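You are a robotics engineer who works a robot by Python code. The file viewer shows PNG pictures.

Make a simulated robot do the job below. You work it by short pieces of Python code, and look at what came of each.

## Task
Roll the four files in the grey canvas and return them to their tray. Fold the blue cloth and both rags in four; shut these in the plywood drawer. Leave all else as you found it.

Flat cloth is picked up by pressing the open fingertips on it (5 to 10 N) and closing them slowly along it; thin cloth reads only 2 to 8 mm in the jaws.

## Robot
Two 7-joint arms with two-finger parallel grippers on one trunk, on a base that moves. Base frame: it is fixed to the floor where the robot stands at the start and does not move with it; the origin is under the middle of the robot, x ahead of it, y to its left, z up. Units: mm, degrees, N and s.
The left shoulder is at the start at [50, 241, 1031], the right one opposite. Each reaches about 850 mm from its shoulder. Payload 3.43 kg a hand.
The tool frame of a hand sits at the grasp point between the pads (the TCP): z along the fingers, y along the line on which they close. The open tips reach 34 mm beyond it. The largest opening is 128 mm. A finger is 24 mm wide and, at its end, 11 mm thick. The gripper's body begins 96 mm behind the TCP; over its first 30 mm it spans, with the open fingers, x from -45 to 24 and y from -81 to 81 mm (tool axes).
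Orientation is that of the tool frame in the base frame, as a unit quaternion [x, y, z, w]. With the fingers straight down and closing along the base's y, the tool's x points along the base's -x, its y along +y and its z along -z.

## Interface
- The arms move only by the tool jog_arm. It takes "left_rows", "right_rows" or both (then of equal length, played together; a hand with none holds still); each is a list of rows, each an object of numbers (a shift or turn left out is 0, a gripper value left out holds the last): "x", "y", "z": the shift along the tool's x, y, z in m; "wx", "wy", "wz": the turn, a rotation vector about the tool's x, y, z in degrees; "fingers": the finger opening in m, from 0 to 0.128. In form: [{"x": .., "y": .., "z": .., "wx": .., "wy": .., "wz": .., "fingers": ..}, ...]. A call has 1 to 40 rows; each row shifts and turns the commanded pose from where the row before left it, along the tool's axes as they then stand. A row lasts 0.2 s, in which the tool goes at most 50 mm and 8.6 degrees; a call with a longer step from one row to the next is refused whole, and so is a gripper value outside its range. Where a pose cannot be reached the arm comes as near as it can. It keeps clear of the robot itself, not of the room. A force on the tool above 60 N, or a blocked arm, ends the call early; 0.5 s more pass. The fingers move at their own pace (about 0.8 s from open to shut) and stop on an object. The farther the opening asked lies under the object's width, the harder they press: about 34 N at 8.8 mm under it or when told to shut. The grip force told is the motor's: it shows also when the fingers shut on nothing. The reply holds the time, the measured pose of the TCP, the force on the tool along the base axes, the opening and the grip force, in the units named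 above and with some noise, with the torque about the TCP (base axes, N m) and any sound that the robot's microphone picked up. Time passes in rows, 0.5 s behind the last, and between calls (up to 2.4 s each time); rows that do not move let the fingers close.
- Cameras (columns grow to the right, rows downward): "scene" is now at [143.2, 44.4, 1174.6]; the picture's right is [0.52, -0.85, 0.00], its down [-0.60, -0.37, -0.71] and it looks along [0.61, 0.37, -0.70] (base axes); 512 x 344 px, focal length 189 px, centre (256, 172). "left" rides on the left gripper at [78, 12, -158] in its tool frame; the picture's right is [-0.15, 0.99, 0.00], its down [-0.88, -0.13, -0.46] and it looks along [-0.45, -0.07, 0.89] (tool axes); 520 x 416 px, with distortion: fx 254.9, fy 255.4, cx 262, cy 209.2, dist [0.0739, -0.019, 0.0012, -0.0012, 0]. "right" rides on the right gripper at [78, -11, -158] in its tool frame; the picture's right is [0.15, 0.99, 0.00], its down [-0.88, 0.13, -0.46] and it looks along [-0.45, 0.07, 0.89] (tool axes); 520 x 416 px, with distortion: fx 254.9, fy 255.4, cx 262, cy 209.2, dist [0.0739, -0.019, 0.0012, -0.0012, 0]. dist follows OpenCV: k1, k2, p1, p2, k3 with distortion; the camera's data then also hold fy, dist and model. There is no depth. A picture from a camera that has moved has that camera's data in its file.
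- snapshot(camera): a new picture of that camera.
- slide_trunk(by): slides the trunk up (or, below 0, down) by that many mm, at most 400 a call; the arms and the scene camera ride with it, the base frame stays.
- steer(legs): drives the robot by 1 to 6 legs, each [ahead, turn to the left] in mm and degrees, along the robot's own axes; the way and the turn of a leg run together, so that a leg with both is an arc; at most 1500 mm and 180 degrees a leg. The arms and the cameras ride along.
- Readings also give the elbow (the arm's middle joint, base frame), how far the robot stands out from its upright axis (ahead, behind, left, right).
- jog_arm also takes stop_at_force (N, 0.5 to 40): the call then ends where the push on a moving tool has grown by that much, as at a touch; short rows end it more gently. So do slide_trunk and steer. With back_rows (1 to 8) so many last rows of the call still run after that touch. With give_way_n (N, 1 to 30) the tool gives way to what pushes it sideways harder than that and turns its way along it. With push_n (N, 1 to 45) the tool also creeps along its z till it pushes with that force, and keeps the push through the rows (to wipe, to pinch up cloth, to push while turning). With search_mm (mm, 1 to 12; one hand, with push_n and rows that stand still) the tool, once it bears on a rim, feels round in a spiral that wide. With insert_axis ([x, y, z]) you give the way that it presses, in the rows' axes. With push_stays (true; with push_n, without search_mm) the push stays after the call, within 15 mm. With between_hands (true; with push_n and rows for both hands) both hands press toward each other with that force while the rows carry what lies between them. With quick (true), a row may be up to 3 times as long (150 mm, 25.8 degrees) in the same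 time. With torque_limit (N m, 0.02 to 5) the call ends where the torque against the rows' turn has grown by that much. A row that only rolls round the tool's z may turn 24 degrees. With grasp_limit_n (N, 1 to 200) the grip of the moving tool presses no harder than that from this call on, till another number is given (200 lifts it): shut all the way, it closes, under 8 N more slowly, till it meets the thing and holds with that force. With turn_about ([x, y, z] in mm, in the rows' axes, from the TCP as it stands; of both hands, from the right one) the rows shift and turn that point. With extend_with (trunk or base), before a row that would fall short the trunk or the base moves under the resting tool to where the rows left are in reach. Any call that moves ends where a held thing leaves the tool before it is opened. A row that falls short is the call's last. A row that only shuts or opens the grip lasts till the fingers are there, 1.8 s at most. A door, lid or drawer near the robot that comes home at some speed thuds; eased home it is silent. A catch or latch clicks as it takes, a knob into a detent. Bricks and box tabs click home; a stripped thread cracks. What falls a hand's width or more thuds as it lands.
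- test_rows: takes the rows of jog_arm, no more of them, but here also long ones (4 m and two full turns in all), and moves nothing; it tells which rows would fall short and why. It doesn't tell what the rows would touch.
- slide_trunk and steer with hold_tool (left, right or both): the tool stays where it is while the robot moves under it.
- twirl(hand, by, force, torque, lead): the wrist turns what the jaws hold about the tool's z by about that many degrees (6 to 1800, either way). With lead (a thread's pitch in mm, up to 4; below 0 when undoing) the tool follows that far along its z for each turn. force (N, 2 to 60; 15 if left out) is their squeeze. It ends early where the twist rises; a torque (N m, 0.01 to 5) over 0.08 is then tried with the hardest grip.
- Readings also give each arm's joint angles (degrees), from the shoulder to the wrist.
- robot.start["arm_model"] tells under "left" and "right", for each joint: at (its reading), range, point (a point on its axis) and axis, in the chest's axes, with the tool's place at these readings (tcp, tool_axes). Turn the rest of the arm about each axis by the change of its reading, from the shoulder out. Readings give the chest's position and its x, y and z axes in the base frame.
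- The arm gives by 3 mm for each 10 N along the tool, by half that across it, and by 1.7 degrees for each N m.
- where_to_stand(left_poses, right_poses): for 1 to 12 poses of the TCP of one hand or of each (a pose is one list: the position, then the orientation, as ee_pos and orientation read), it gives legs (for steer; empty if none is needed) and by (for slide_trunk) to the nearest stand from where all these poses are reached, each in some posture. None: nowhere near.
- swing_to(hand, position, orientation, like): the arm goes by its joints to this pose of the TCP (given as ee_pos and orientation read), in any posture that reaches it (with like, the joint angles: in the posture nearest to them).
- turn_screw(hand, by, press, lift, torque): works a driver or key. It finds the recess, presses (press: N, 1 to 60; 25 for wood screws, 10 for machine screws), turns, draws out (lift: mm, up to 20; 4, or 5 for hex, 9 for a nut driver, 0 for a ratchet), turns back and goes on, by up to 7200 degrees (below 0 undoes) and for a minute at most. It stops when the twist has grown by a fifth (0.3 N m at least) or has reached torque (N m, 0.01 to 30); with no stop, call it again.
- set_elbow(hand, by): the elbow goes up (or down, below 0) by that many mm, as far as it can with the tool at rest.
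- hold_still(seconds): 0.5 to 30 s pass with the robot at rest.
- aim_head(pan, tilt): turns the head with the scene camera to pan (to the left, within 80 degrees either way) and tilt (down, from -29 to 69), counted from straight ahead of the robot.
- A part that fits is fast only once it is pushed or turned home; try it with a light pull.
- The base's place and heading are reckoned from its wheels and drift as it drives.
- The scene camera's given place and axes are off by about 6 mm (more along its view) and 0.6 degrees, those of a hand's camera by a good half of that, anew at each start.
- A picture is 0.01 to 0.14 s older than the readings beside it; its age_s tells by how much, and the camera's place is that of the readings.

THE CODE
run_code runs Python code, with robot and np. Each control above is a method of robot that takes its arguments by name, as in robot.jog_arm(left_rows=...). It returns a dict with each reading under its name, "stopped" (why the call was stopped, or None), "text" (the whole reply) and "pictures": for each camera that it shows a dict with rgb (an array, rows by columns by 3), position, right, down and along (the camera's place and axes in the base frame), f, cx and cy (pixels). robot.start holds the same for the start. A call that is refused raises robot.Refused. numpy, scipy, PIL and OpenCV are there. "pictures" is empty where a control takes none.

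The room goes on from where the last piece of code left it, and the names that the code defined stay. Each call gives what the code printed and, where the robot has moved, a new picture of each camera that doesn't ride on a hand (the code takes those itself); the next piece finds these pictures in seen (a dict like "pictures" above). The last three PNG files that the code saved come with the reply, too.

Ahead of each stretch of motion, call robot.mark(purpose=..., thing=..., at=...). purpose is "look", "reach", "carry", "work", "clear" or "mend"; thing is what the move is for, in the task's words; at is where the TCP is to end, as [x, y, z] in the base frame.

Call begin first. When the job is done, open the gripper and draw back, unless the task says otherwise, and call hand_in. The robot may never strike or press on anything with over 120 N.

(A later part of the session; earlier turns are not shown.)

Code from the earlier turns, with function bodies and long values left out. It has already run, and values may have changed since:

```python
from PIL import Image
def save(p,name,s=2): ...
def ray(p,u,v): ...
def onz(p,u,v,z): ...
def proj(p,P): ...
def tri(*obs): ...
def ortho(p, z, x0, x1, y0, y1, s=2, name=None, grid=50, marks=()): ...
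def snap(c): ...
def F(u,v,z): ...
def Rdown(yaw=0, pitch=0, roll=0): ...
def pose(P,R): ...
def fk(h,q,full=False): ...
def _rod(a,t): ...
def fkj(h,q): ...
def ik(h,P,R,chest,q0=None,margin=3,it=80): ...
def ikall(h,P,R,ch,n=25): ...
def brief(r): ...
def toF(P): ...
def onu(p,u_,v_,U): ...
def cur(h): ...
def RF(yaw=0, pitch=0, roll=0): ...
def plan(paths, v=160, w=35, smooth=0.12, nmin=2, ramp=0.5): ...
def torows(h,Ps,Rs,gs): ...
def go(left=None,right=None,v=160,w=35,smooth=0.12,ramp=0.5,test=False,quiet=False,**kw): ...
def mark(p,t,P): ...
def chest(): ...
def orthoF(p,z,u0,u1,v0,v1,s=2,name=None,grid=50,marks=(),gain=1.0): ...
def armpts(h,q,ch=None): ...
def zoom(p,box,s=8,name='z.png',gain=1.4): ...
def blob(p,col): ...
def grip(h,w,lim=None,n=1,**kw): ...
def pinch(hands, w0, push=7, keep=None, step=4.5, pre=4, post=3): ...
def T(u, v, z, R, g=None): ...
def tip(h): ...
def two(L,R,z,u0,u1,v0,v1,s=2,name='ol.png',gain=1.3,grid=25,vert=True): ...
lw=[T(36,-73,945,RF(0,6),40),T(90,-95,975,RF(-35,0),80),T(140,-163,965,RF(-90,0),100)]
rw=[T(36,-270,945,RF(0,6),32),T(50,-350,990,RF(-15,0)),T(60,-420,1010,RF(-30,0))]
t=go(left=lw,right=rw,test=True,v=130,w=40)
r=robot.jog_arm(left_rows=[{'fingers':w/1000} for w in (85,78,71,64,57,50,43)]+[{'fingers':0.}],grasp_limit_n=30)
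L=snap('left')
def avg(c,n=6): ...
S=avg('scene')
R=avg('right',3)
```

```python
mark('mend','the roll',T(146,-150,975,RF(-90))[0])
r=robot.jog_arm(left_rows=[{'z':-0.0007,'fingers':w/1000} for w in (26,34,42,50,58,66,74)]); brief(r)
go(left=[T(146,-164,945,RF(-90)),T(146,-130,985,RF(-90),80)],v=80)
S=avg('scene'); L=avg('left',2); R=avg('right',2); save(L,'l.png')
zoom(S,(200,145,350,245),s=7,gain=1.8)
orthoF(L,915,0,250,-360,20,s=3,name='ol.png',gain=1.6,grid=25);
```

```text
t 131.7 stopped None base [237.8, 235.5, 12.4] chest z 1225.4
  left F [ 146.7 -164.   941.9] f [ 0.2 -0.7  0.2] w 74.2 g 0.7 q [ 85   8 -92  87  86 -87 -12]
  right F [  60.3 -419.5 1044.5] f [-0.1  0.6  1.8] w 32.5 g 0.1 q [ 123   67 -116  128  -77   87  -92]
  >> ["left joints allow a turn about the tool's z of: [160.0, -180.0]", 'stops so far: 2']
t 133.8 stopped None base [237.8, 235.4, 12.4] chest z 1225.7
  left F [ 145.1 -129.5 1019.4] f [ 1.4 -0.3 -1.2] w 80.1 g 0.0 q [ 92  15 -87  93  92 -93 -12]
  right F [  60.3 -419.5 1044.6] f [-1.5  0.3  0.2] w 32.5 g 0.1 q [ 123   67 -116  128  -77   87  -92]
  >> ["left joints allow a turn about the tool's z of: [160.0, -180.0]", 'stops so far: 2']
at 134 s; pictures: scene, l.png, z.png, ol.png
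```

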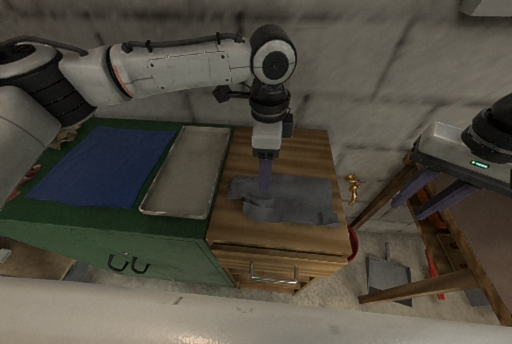

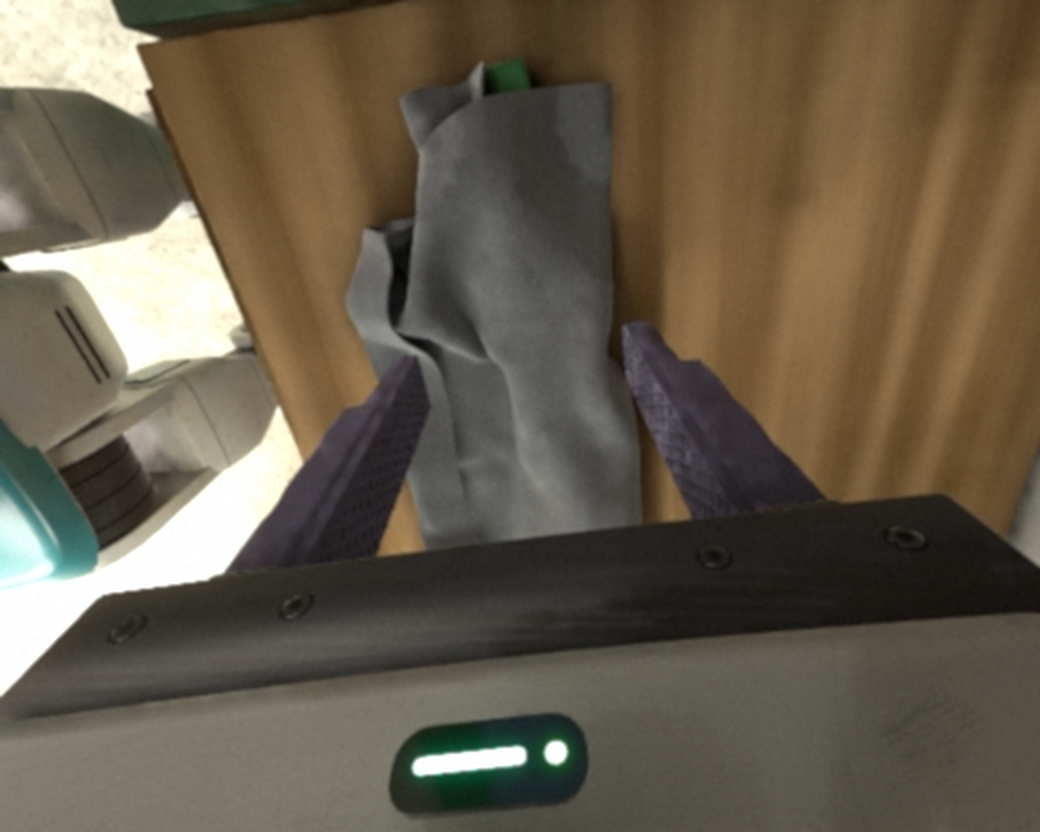

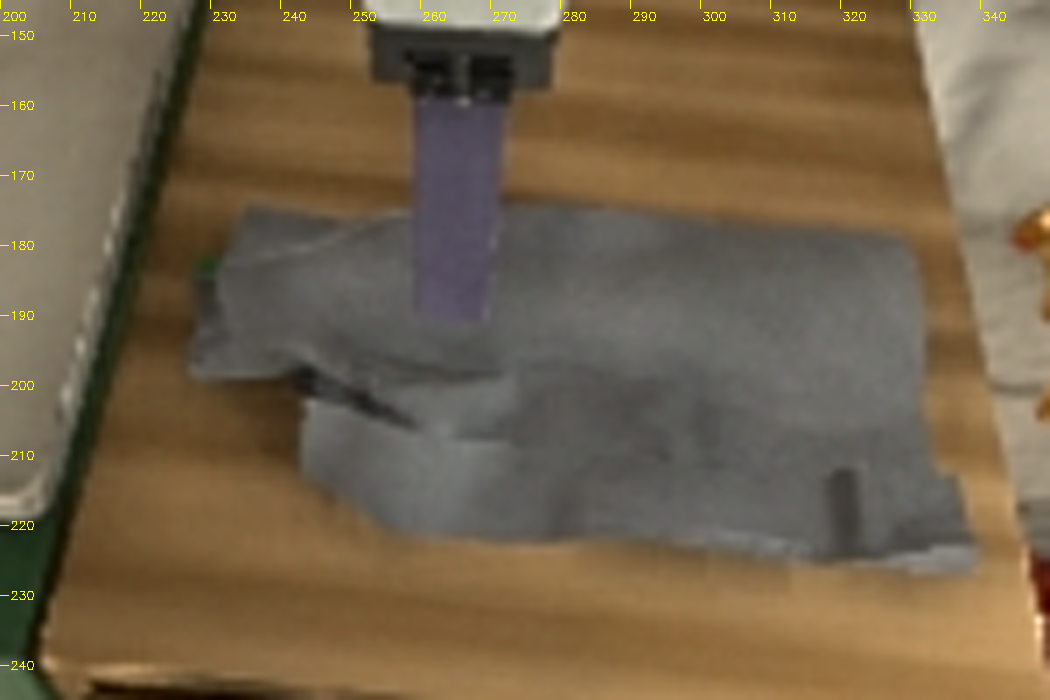

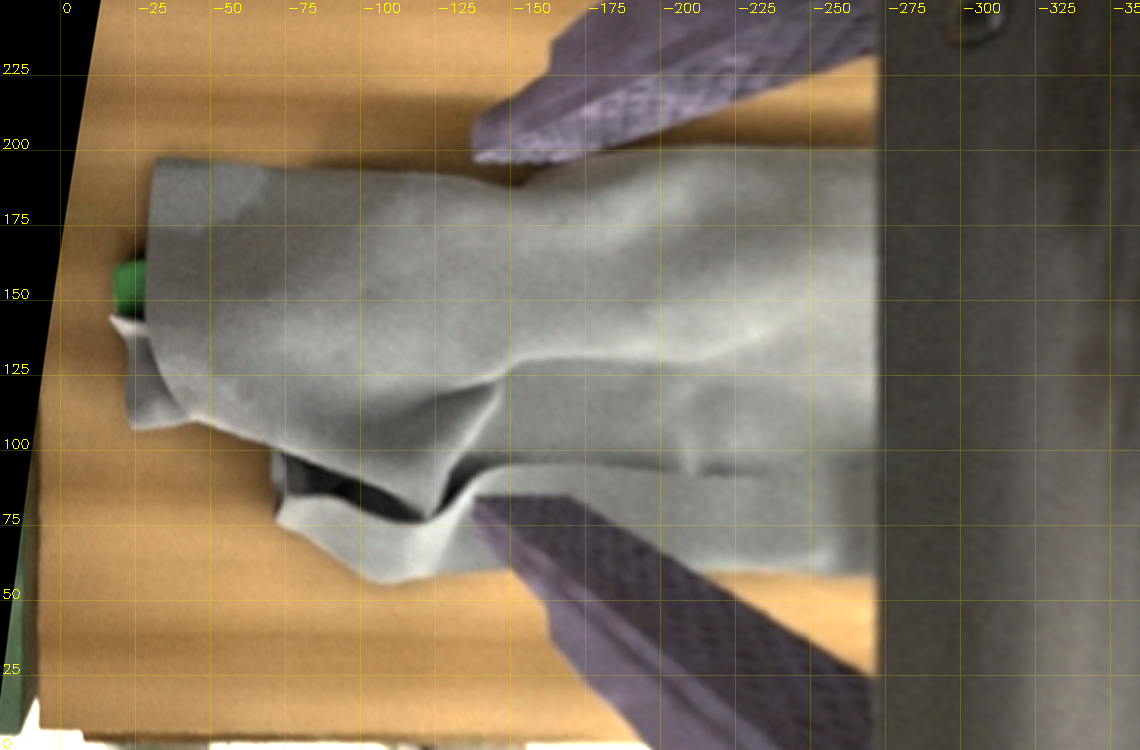

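```python
lw=[T(100,-100,965,RF(-45),30),T(74,-92,940,RF(0)),T(74,-92,918,RF(0))]
rw=[T(66,-350,975,RF(-15),30),T(74,-286,940,RF(0)),T(74,-286,918,RF(0))]
t=go(left=lw,right=rw,test=True,v=110,w=42)
if 'every row is in reach' in t['text']:
    mark('mend','the grey canvas',lw[-1][0])
    go(left=lw,right=rw,v=110,w=42)
    L=snap('left'); R=snap('right'); save(L,'l.png'); save(R,'r.png')
    two(L,R,906,20,170,-360,0,s=3)
```

```text
15 rows; every row is in reach
t 137.2 stopped None base [237.8, 235.5, 12.4] chest z 1226.3
  left F [ 73.8 -92.3 952.2] f [-0.5  0.2  1.8] w 30.4 g 0.0 q [ 86  24 -93 113  85 -87  89]
  right F [  74.1 -286.5  951.6] f [-1.6  0.3  1.7] w 29.4 g 0.0 q [ 107   38 -116  122  -87   70  -99]
  >> ["left joints allow a turn about the tool's z of: [260.0, -80.0]", "right joints allow a turn about the tool's z of: [270.0, -70.0]", 'stops so far: 2']
at 137 s; pictures: scene, l.png, r.png, ol.png
```

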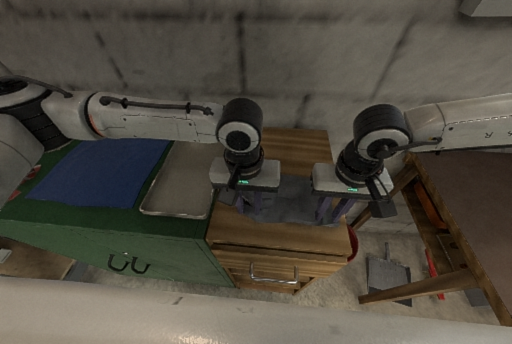

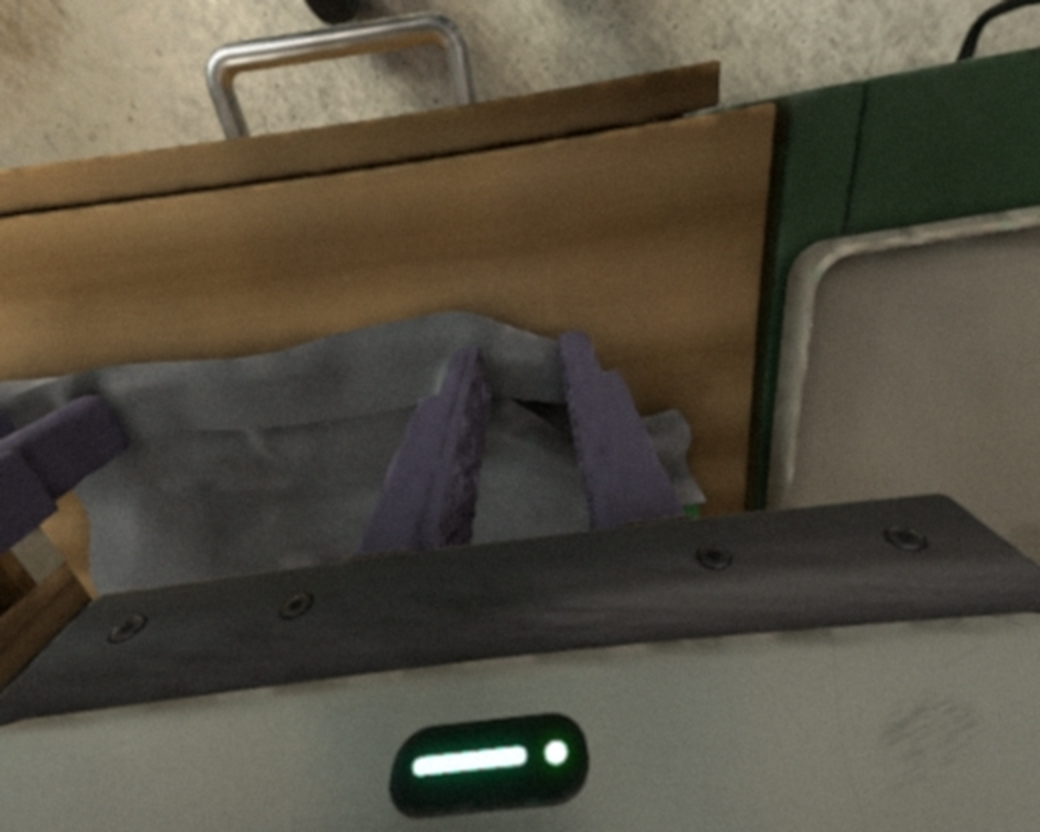

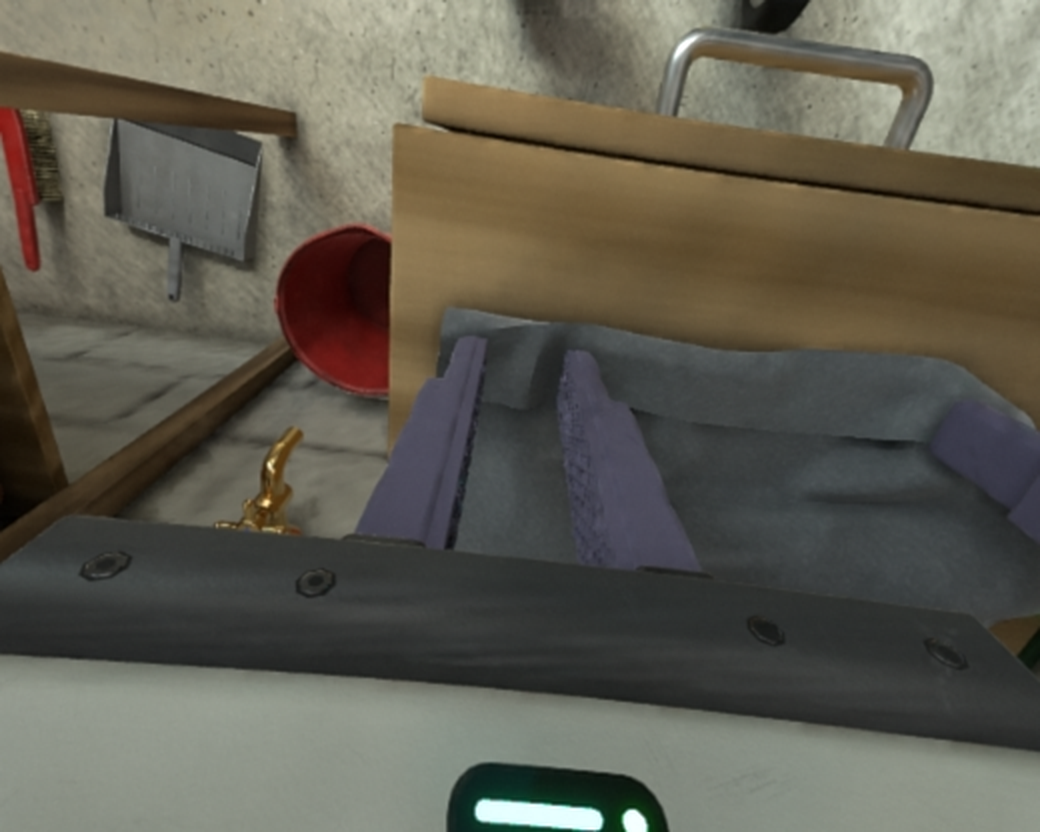

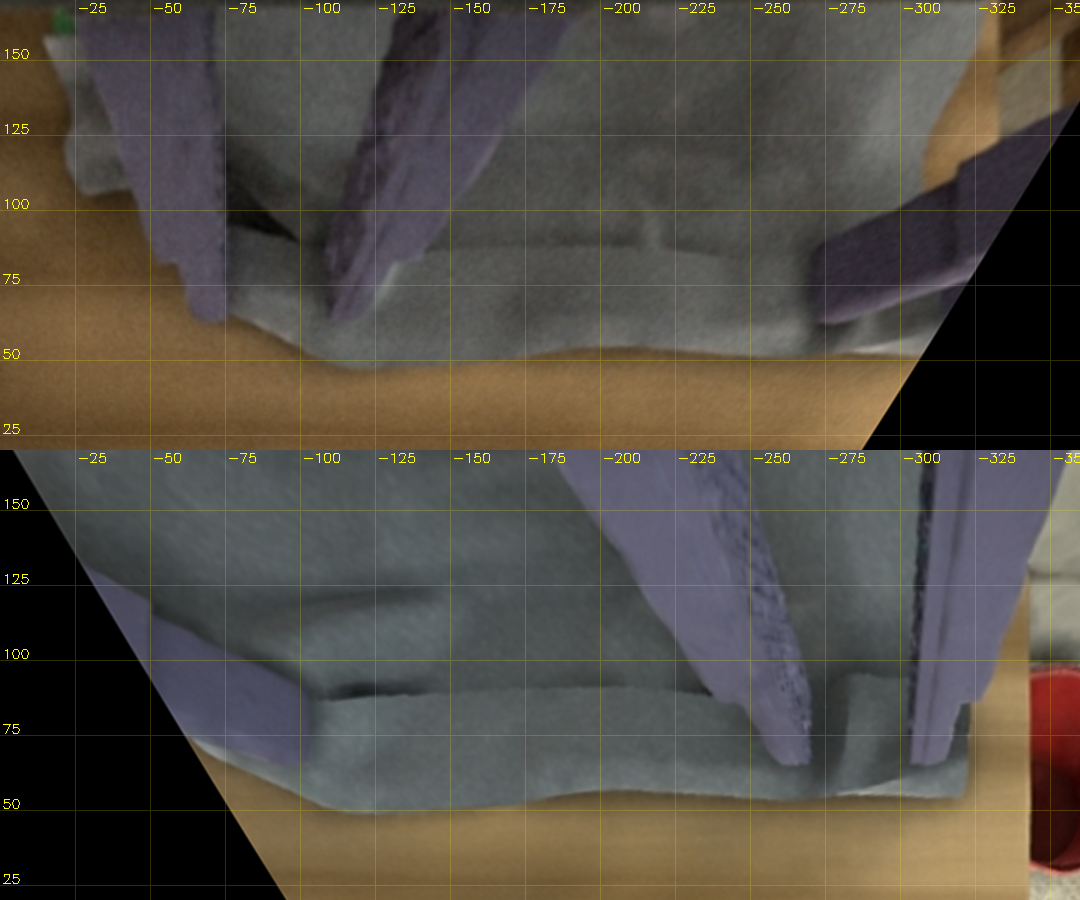

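```python
go(left=[T(76,-93,905,RF(0))],right=[T(75,-286,905,RF(0))],v=40,quiet=True)
pinch(['left','right'],30,push=5,keep={'left':-1,'right':1},step=6,pre=3,post=2)
vl=tip('left')[1]; vr=tip('right')[1]; print(tip('left'),tip('right'))
arc=[(80,930,0),(115,985,3),(190,1020,10)]
go(left=[T(u,vl,z,RF(0,p)) for u,z,p in arc],right=[T(u,vr,z,RF(0,p)) for u,z,p in arc],v=100,w=20,smooth=0.25)
L=snap('left'); R=snap('right'); save(L,'l.png'); save(R,'r.png'); S=avg('scene',3); zoom(S,(180,110,380,250),s=5)
```

```text
t 140.9 stopped None base [237.8, 235.5, 12.4] chest z 1226.4
  left F [  76.2 -108.2  938.4] f [-0.2  1.9  6.4] w 3.1 g 33.9 q [ 84  21 -94 110  83 -87  89]
  right F [  74.5 -271.4  937.1] f [-0.1 -0.7  4.7] w 7.0 g 5.6 q [ 104   35 -116  121  -89   68  -97]
  >> ["left joints allow a turn about the tool's z of: [260.0, -80.0]", "right joints allow a turn about the tool's z of: [270.0, -70.0]", 'stops so far: 2']
[  76.3 -108.1  904.4] [  74.6 -271.4  903.1]
t 143.9 stopped None base [237.8, 235.5, 12.4] chest z 1225.4
  left F [ 185.3 -108.2 1049.7] f [-0.9  1.8 -0.2] w 2.8 g 34.4 q [ 96  18 -87  95  86 -92  76]
  right F [ 184.8 -270.7 1052.5] f [-3.1 -0.3  0.5] w 2.4 g 33.7 q [ 114   34 -108  105  -82   77 -110]
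  >> ["left joints allow a turn about the tool's z of: [240.0, -90.0]", "right joints allow a turn about the tool's z of: [300.0, -60.0]", 'stops so far: 2']
  ! left off by [ 1.2  0.2 -3.8]
at 144 s; pictures: scene, l.png, r.png, z.png
```

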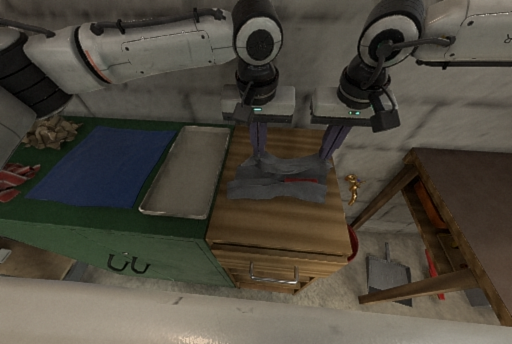

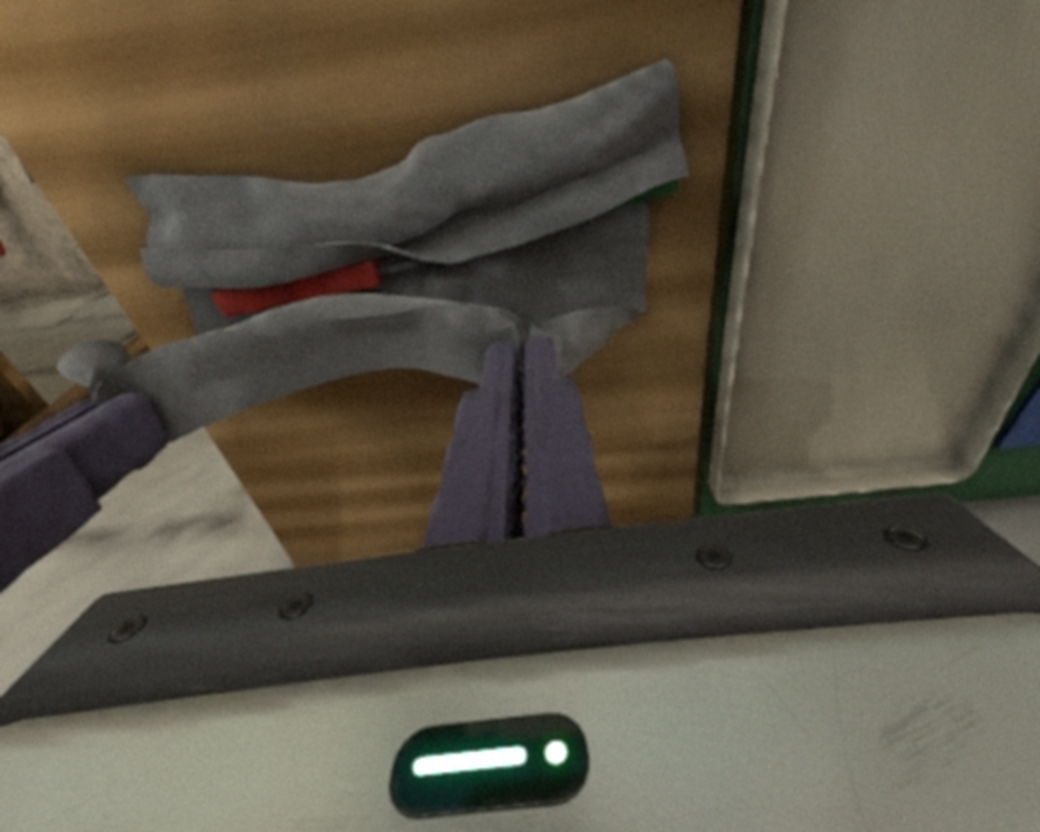

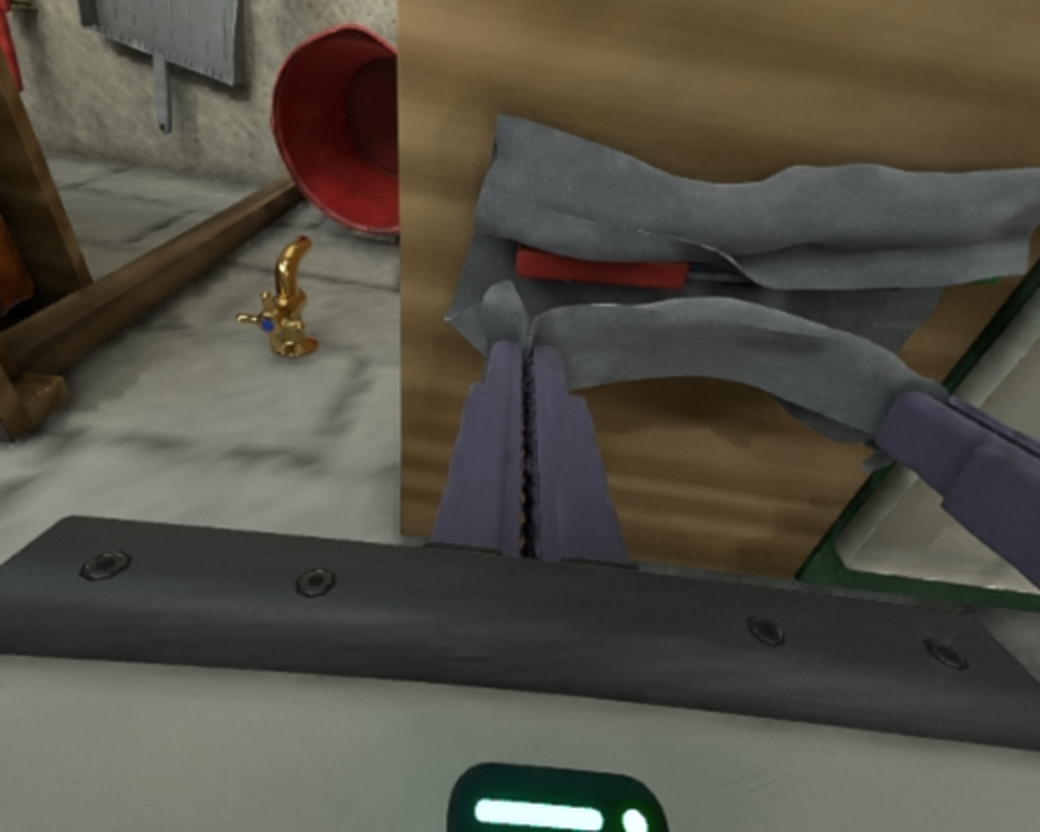

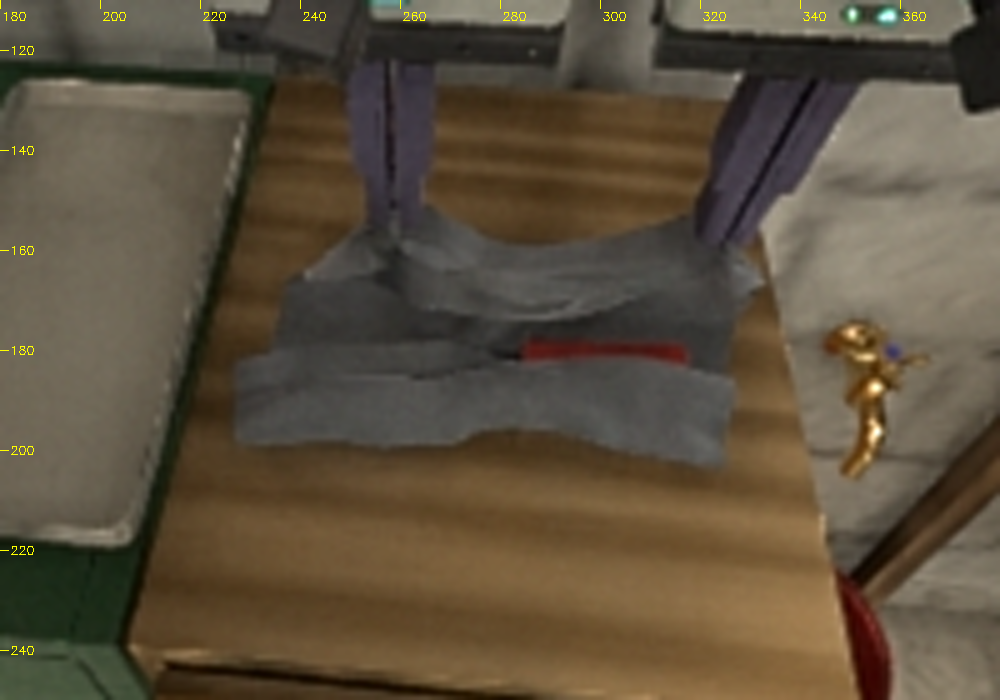

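```python
arc=[(270,1000,14,-100),(350,950,18,-92),(385,912,20,-88)]
go(left=[T(u,v_,z,RF(0,p)) for u,z,p,v_ in arc],right=[T(u,-272,z,RF(0,p)) for u,z,p,v_ in arc],v=100,w=20,smooth=0.25)
L=snap('left'); R=snap('right'); save(L,'l.png'); S=avg('scene',3); zoom(S,(200,110,360,230),s=6)
two(L,R,903,180,440,-360,0,s=2)
```

```text
t 147.2 stopped None base [237.8, 235.4, 12.4] chest z 1226.3
  left F [372.5 -89.4 943.6] f [-0.4 -4.7  1.2] w 2.8 g 34.1 q [ 84   6 -92  51  72 -71  48]
  right F [ 373.1 -271.8  944.2] f [-1.9  4.   1.4] w 2.8 g 33.7 q [  94   16 -112   61  -91   60 -132]
  >> ["left joints allow a turn about the tool's z of: [220.0, -130.0]", "right joints allow a turn about the tool's z of: [300.0, -40.0]", 'stops so far: 2']
at 147 s; pictures: scene, l.png, z.png, ol.png
```

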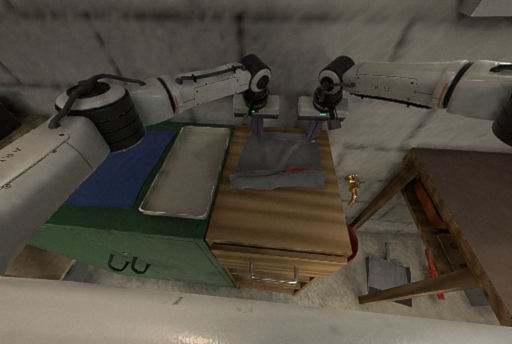

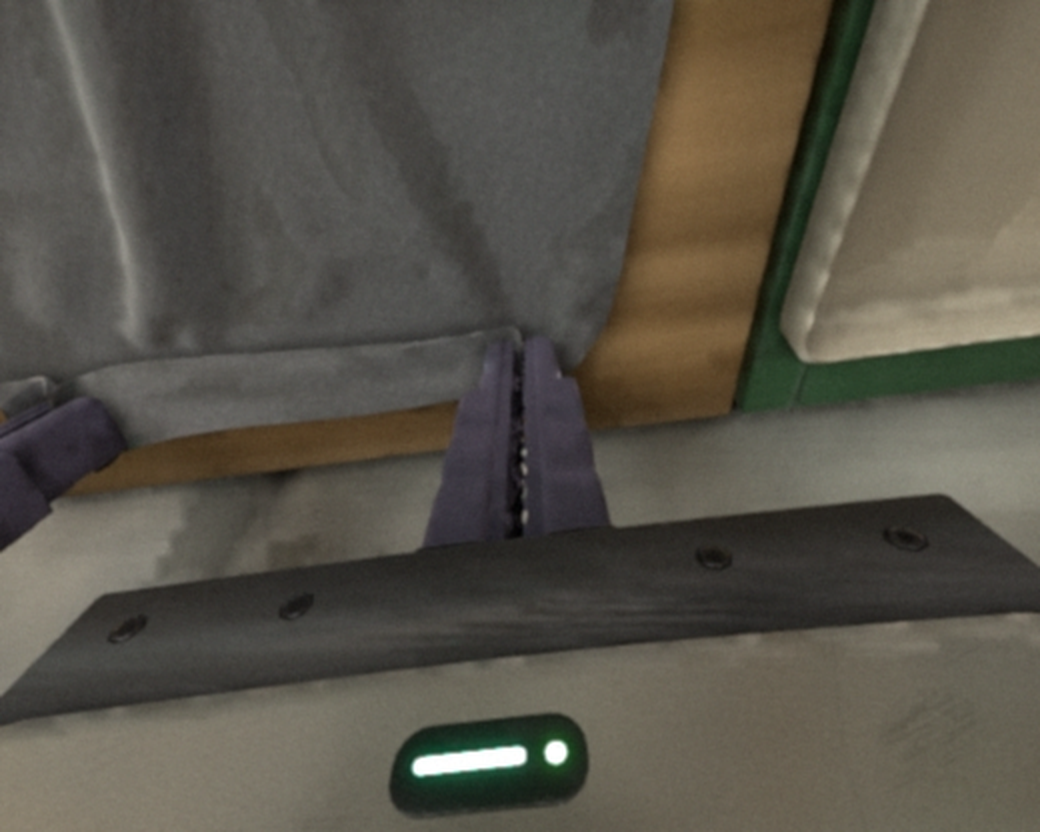

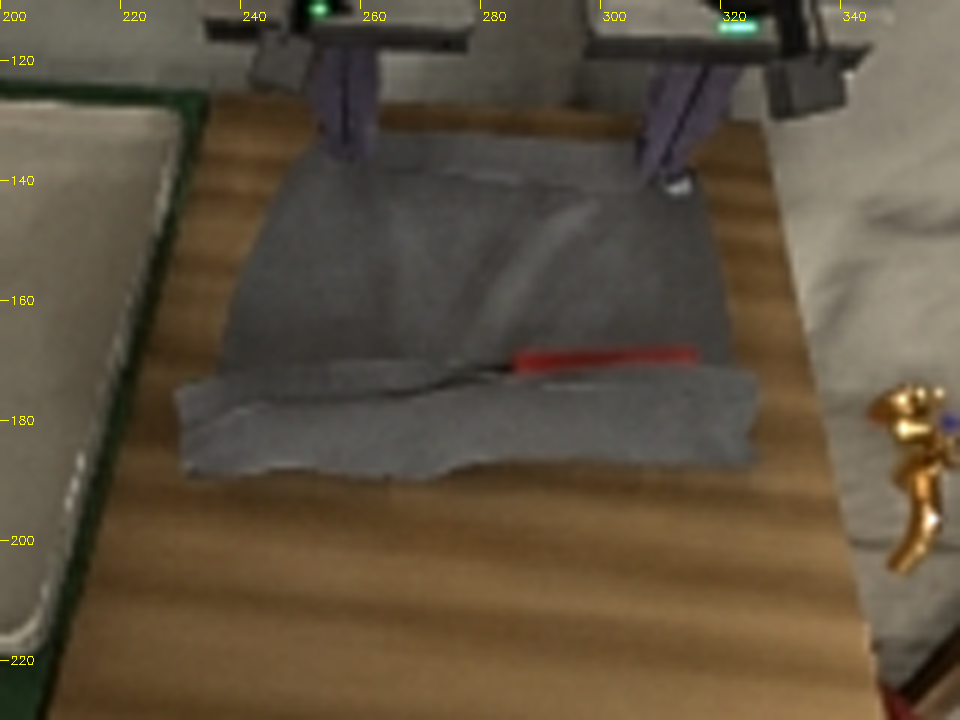

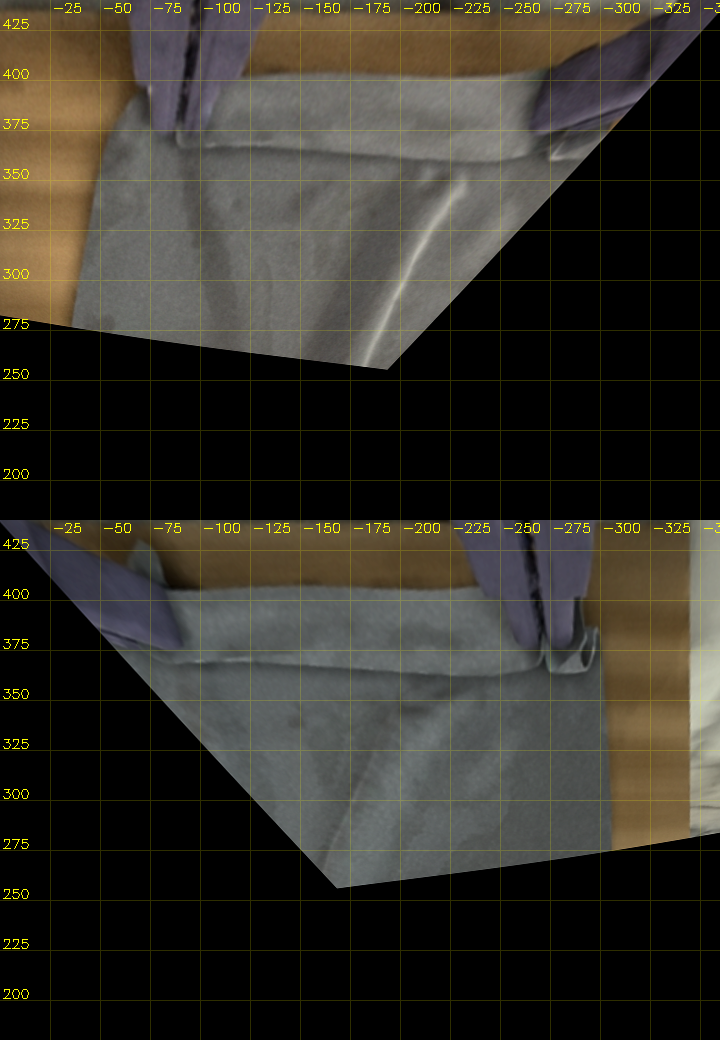

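```python
grip('both',30)
lw=[T(385,-86,945,RF(0,18),34),T(290,-60,975,RF(-40,8),40),T(190,-45,965,RF(-90,0),40)]
rw=[T(385,-275,945,RF(0,18),34),T(290,-285,975,RF(-40,8),40),T(190,-285,965,RF(-90,0),40)]
mark('mend','the files under the flap',lw[-1][0])
go(left=lw,right=rw,v=130,w=42)
L=avg('left',2); R=avg('right',2); save(L,'l.png'); save(R,'r.png')
a=orthoF(L,918,100,440,-200,20,s=2.5,gain=1.4,grid=25); b=orthoF(R,918,100,440,-360,-140,s=2.5,gain=1.4,grid=25); Image.fromarray(np.hstack([a,b])).save('ol.png')
```

```text
t 147.9 stopped None base [237.9, 235.5, 12.4] chest z 1226.2
  left F [372.5 -86.9 943.4] f [-0.6 -1.1  0.4] w 29.7 g 0.0 q [ 84   6 -92  52  72 -71  48]
  right F [ 373.3 -272.6  942.8] f [-1.7  2.5  0.2] w 29.7 g 0.1 q [  94   16 -112   61  -92   60 -131]
  >> ["left joints allow a turn about the tool's z of: [220.0, -130.0]", "right joints allow a turn about the tool's z of: [300.0, -40.0]", 'stops so far: 2']
t 151.4 stopped None base [237.8, 235.5, 12.4] chest z 1225.3
  left F [189.7 -45.9 999.5] f [-1.6  0.9 -0.1] w 39.9 g 0.0 q [ 91  26 -89  92  91 -91 -25]
  right F [ 189.  -285.2  998.8] f [ 0.3 -1.7  1.9] w 39.5 g 0.0 q [ 109   31 -114   96  -75   75  -30]
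  >> ["left joints allow a turn about the tool's z of: [140.0, -190.0]", "right joints allow a turn about the tool's z of: [210.0, -140.0]", 'stops so far: 2']
at 151 s; pictures: scene, l.png, r.png, ol.png
```

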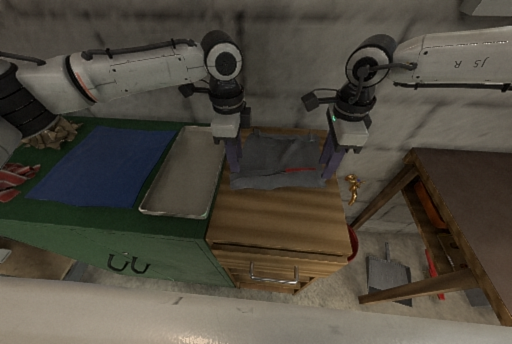

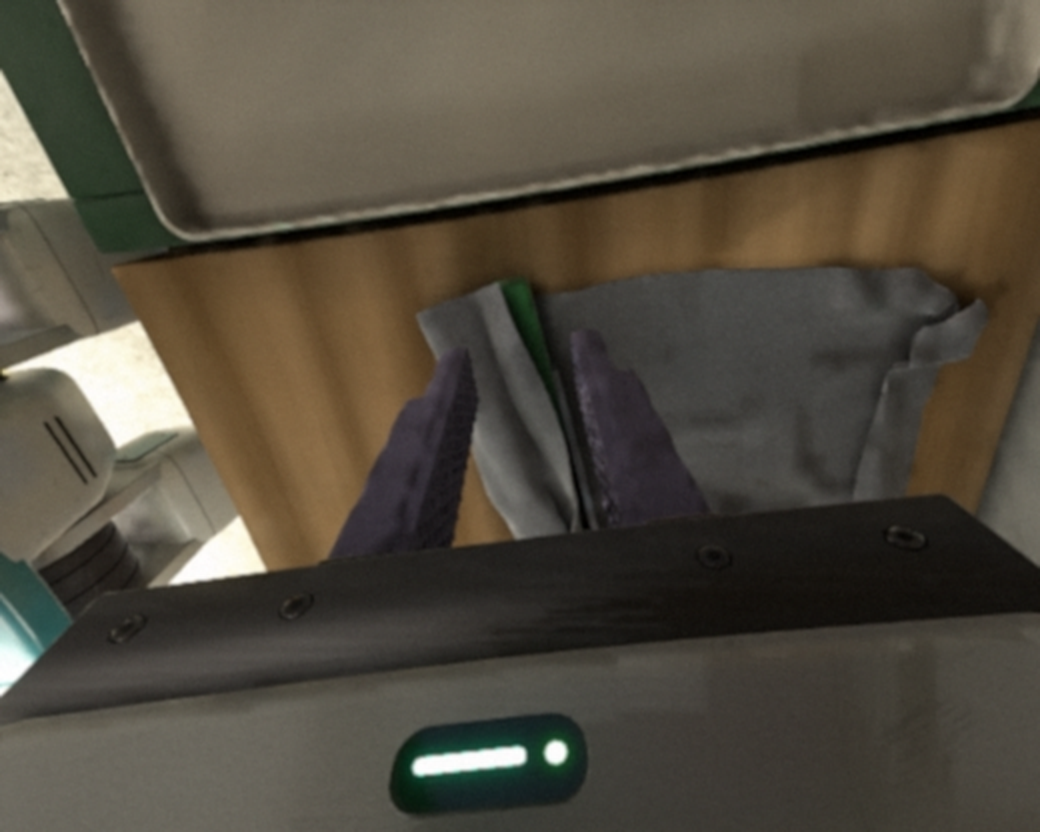

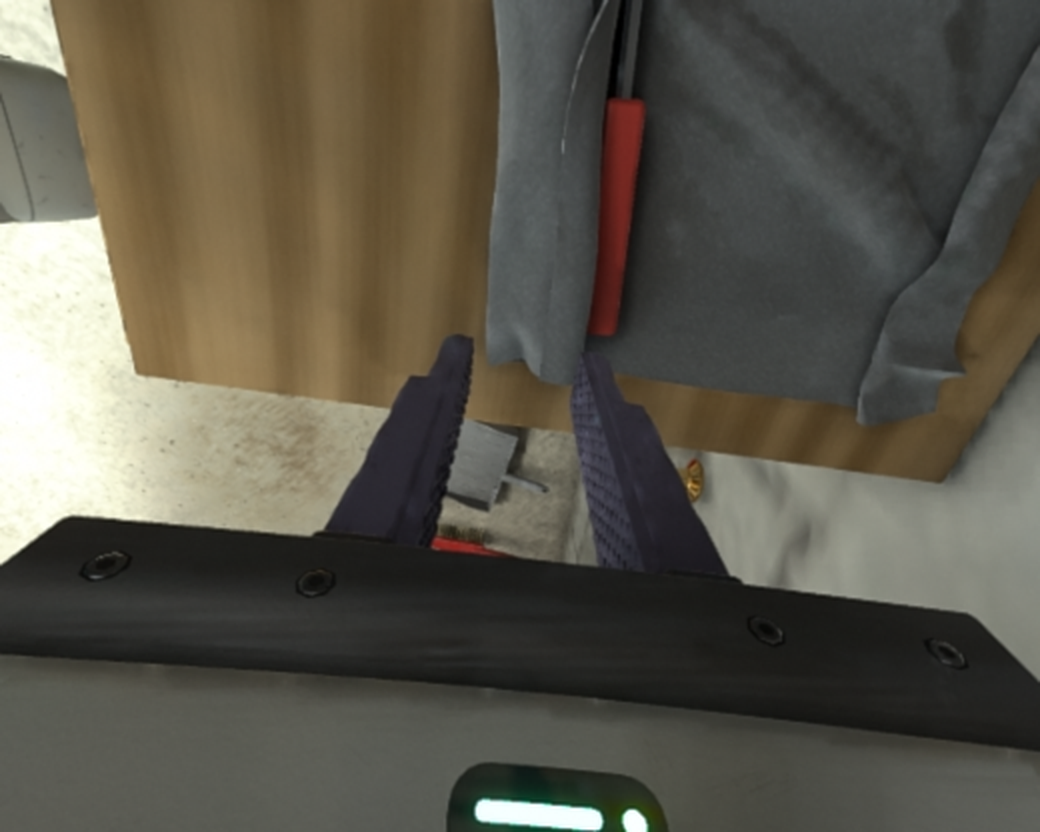

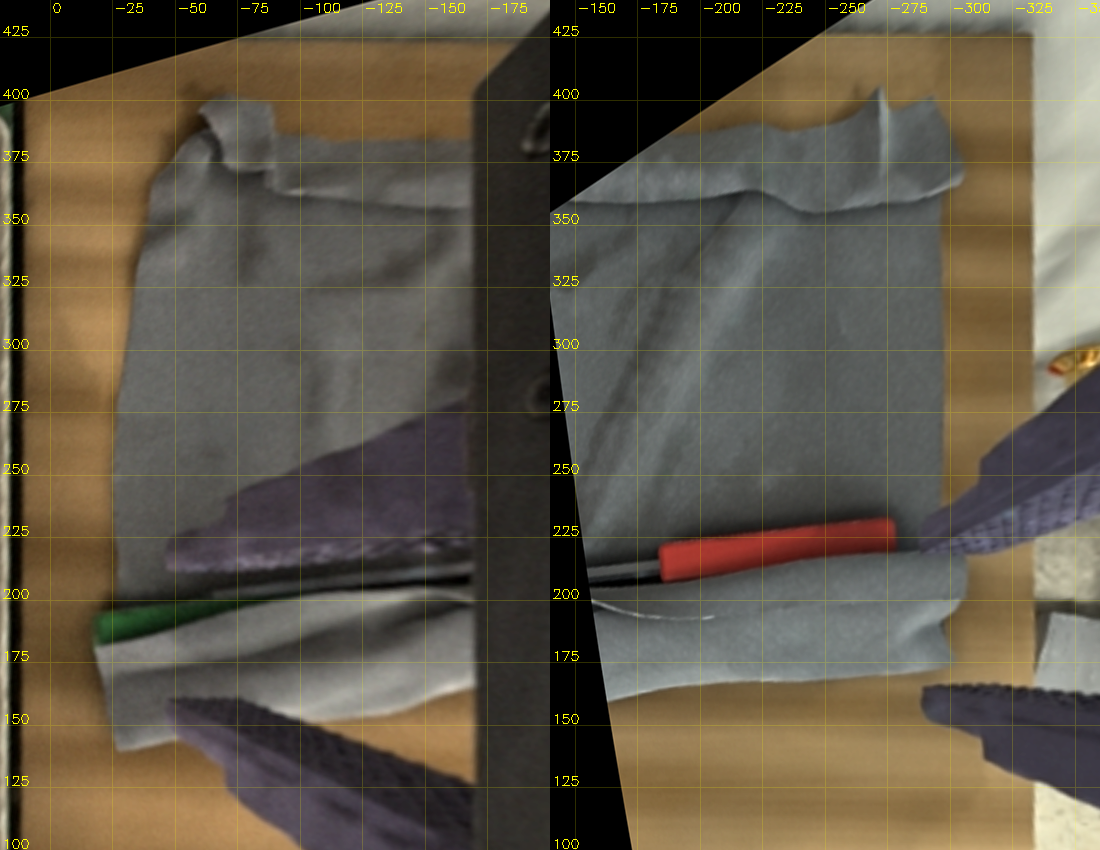

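```python
zoom(L,(220,120,320,220),s=10,gain=1.6)
Rg=RF(-84)
def fing(u,v,z,R,w,side):
    # TCP waypoint so that the middle of one fingertip (tool side*y) is at u,v,z
    return (F(u,v,z)-R.apply([0,side*(w/2+5.5),34]),R,w)
go(left=[fing(191,-3,940,Rg,30,-1),fing(191,-3,925,Rg,30,-1)],v=70)
L=avg('left',2); save(L,'l.png')
orthoF(L,916,120,260,-120,40,s=5,gain=1.4,grid=10,name='ol.png');
```

```text
t 153.2 stopped None base [237.8, 235.5, 12.4] chest z 1223.9
  left F [211.5  -0.2 958.2] f [-1.9 -0.7  1.7] w 29.7 g 0.1 q [ 88  31 -93  89  88 -86 -26]
  right F [ 189.4 -285.3  999.1] f [ 0.4 -1.2  2. ] w 39.5 g 0.1 q [ 109   31 -114   96  -75   75  -30]
  >> ["left joints allow a turn about the tool's z of: [140.0, -200.0]", 'stops so far: 2']
at 153 s; pictures: scene, z.png, l.png, ol.png
```

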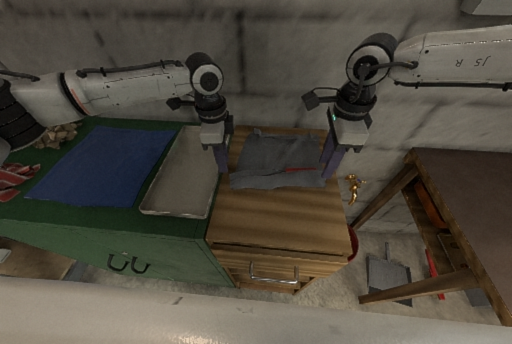

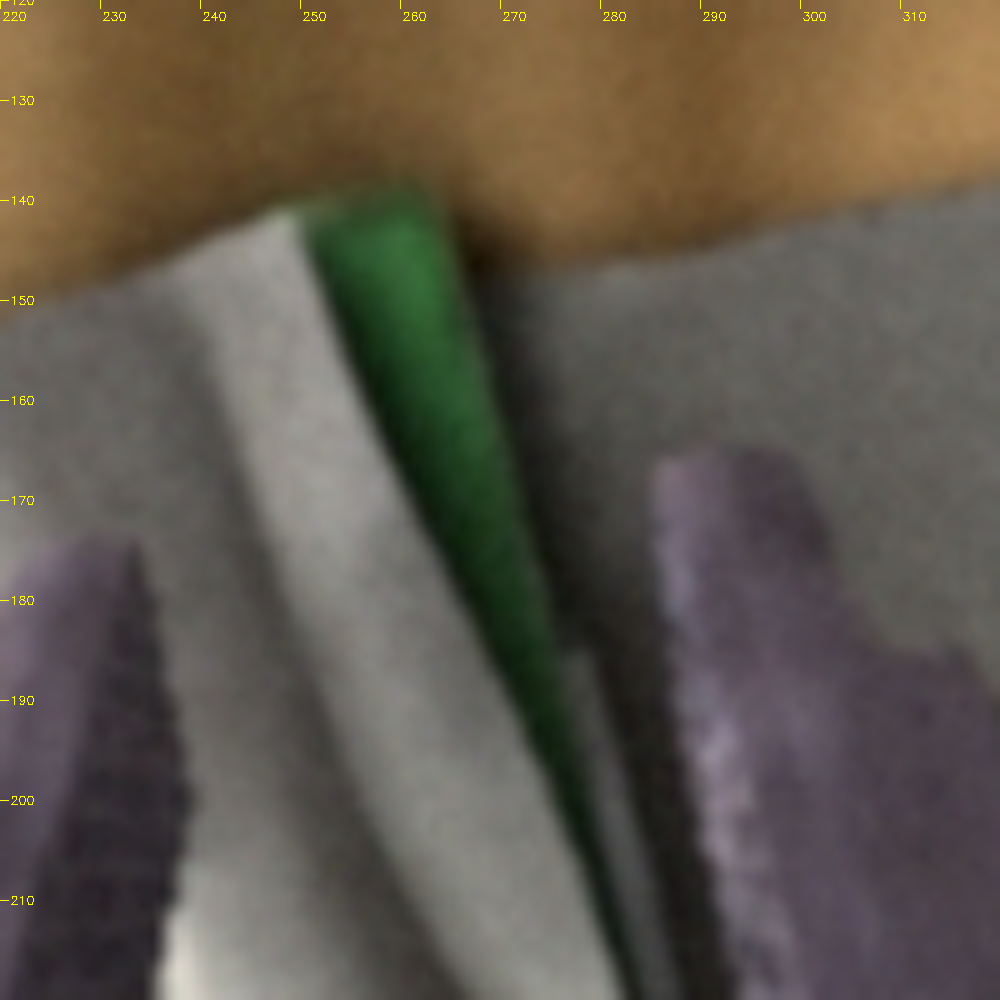

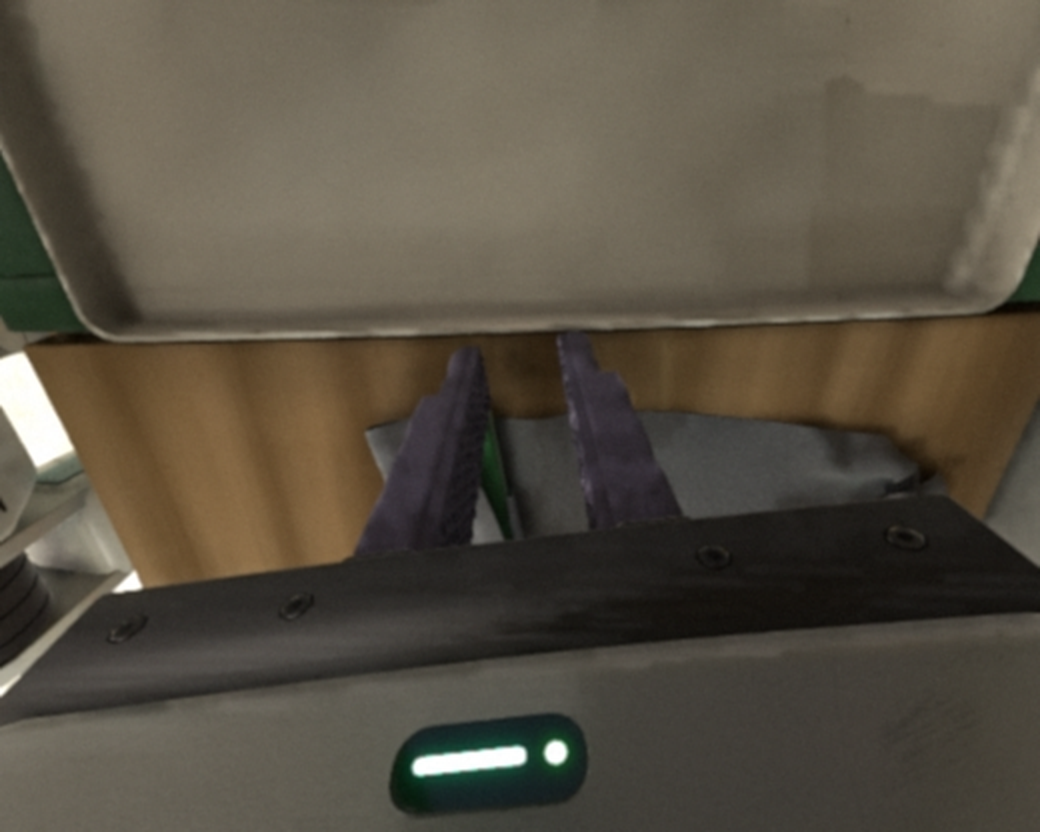

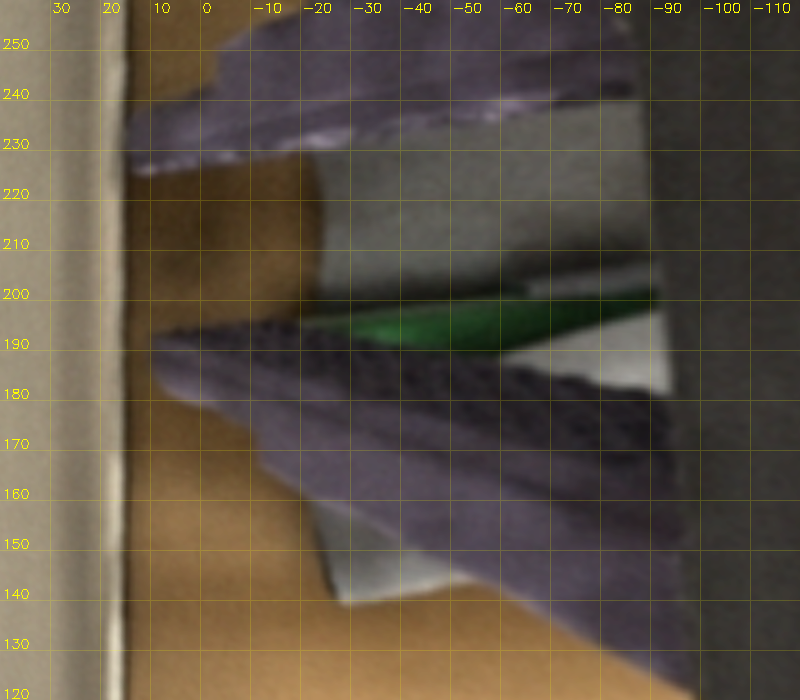

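```python
mark('mend','the green file',fing(198,-47,907,Rg,30,-1)[0])
go(left=[fing(193,-3,907,Rg,30,-1)],v=25,ramp=0.1,stop_at_force=7,quiet=True)
go(left=[fing(195.5,-26,907,Rg,30,-1)],v=25,ramp=0.1,stop_at_force=8)
L=avg('left',2); save(L,'l.png'); R=snap('right'); save(R,'r.png'); S=avg('scene',3); zoom(S,(200,110,360,230),s=6)
```

```text
t 156.1 stopped None base [237.8, 235.5, 12.4] chest z 1223.9
  left F [215.9 -24.2 941.6] f [ 0.5 -0.7 -0.4] w 29.7 g 0.1 q [ 86  27 -93  86  87 -85 -26]
  right F [ 189.3 -285.4  999. ] f [-0.5 -1.2  2.2] w 39.5 g 0.0 q [ 109   31 -114   96  -75   75  -30]
  >> ["left joints allow a turn about the tool's z of: [140.0, -200.0]", 'stops so far: 2']
at 156 s; pictures: scene, l.png, r.png, z.png
```

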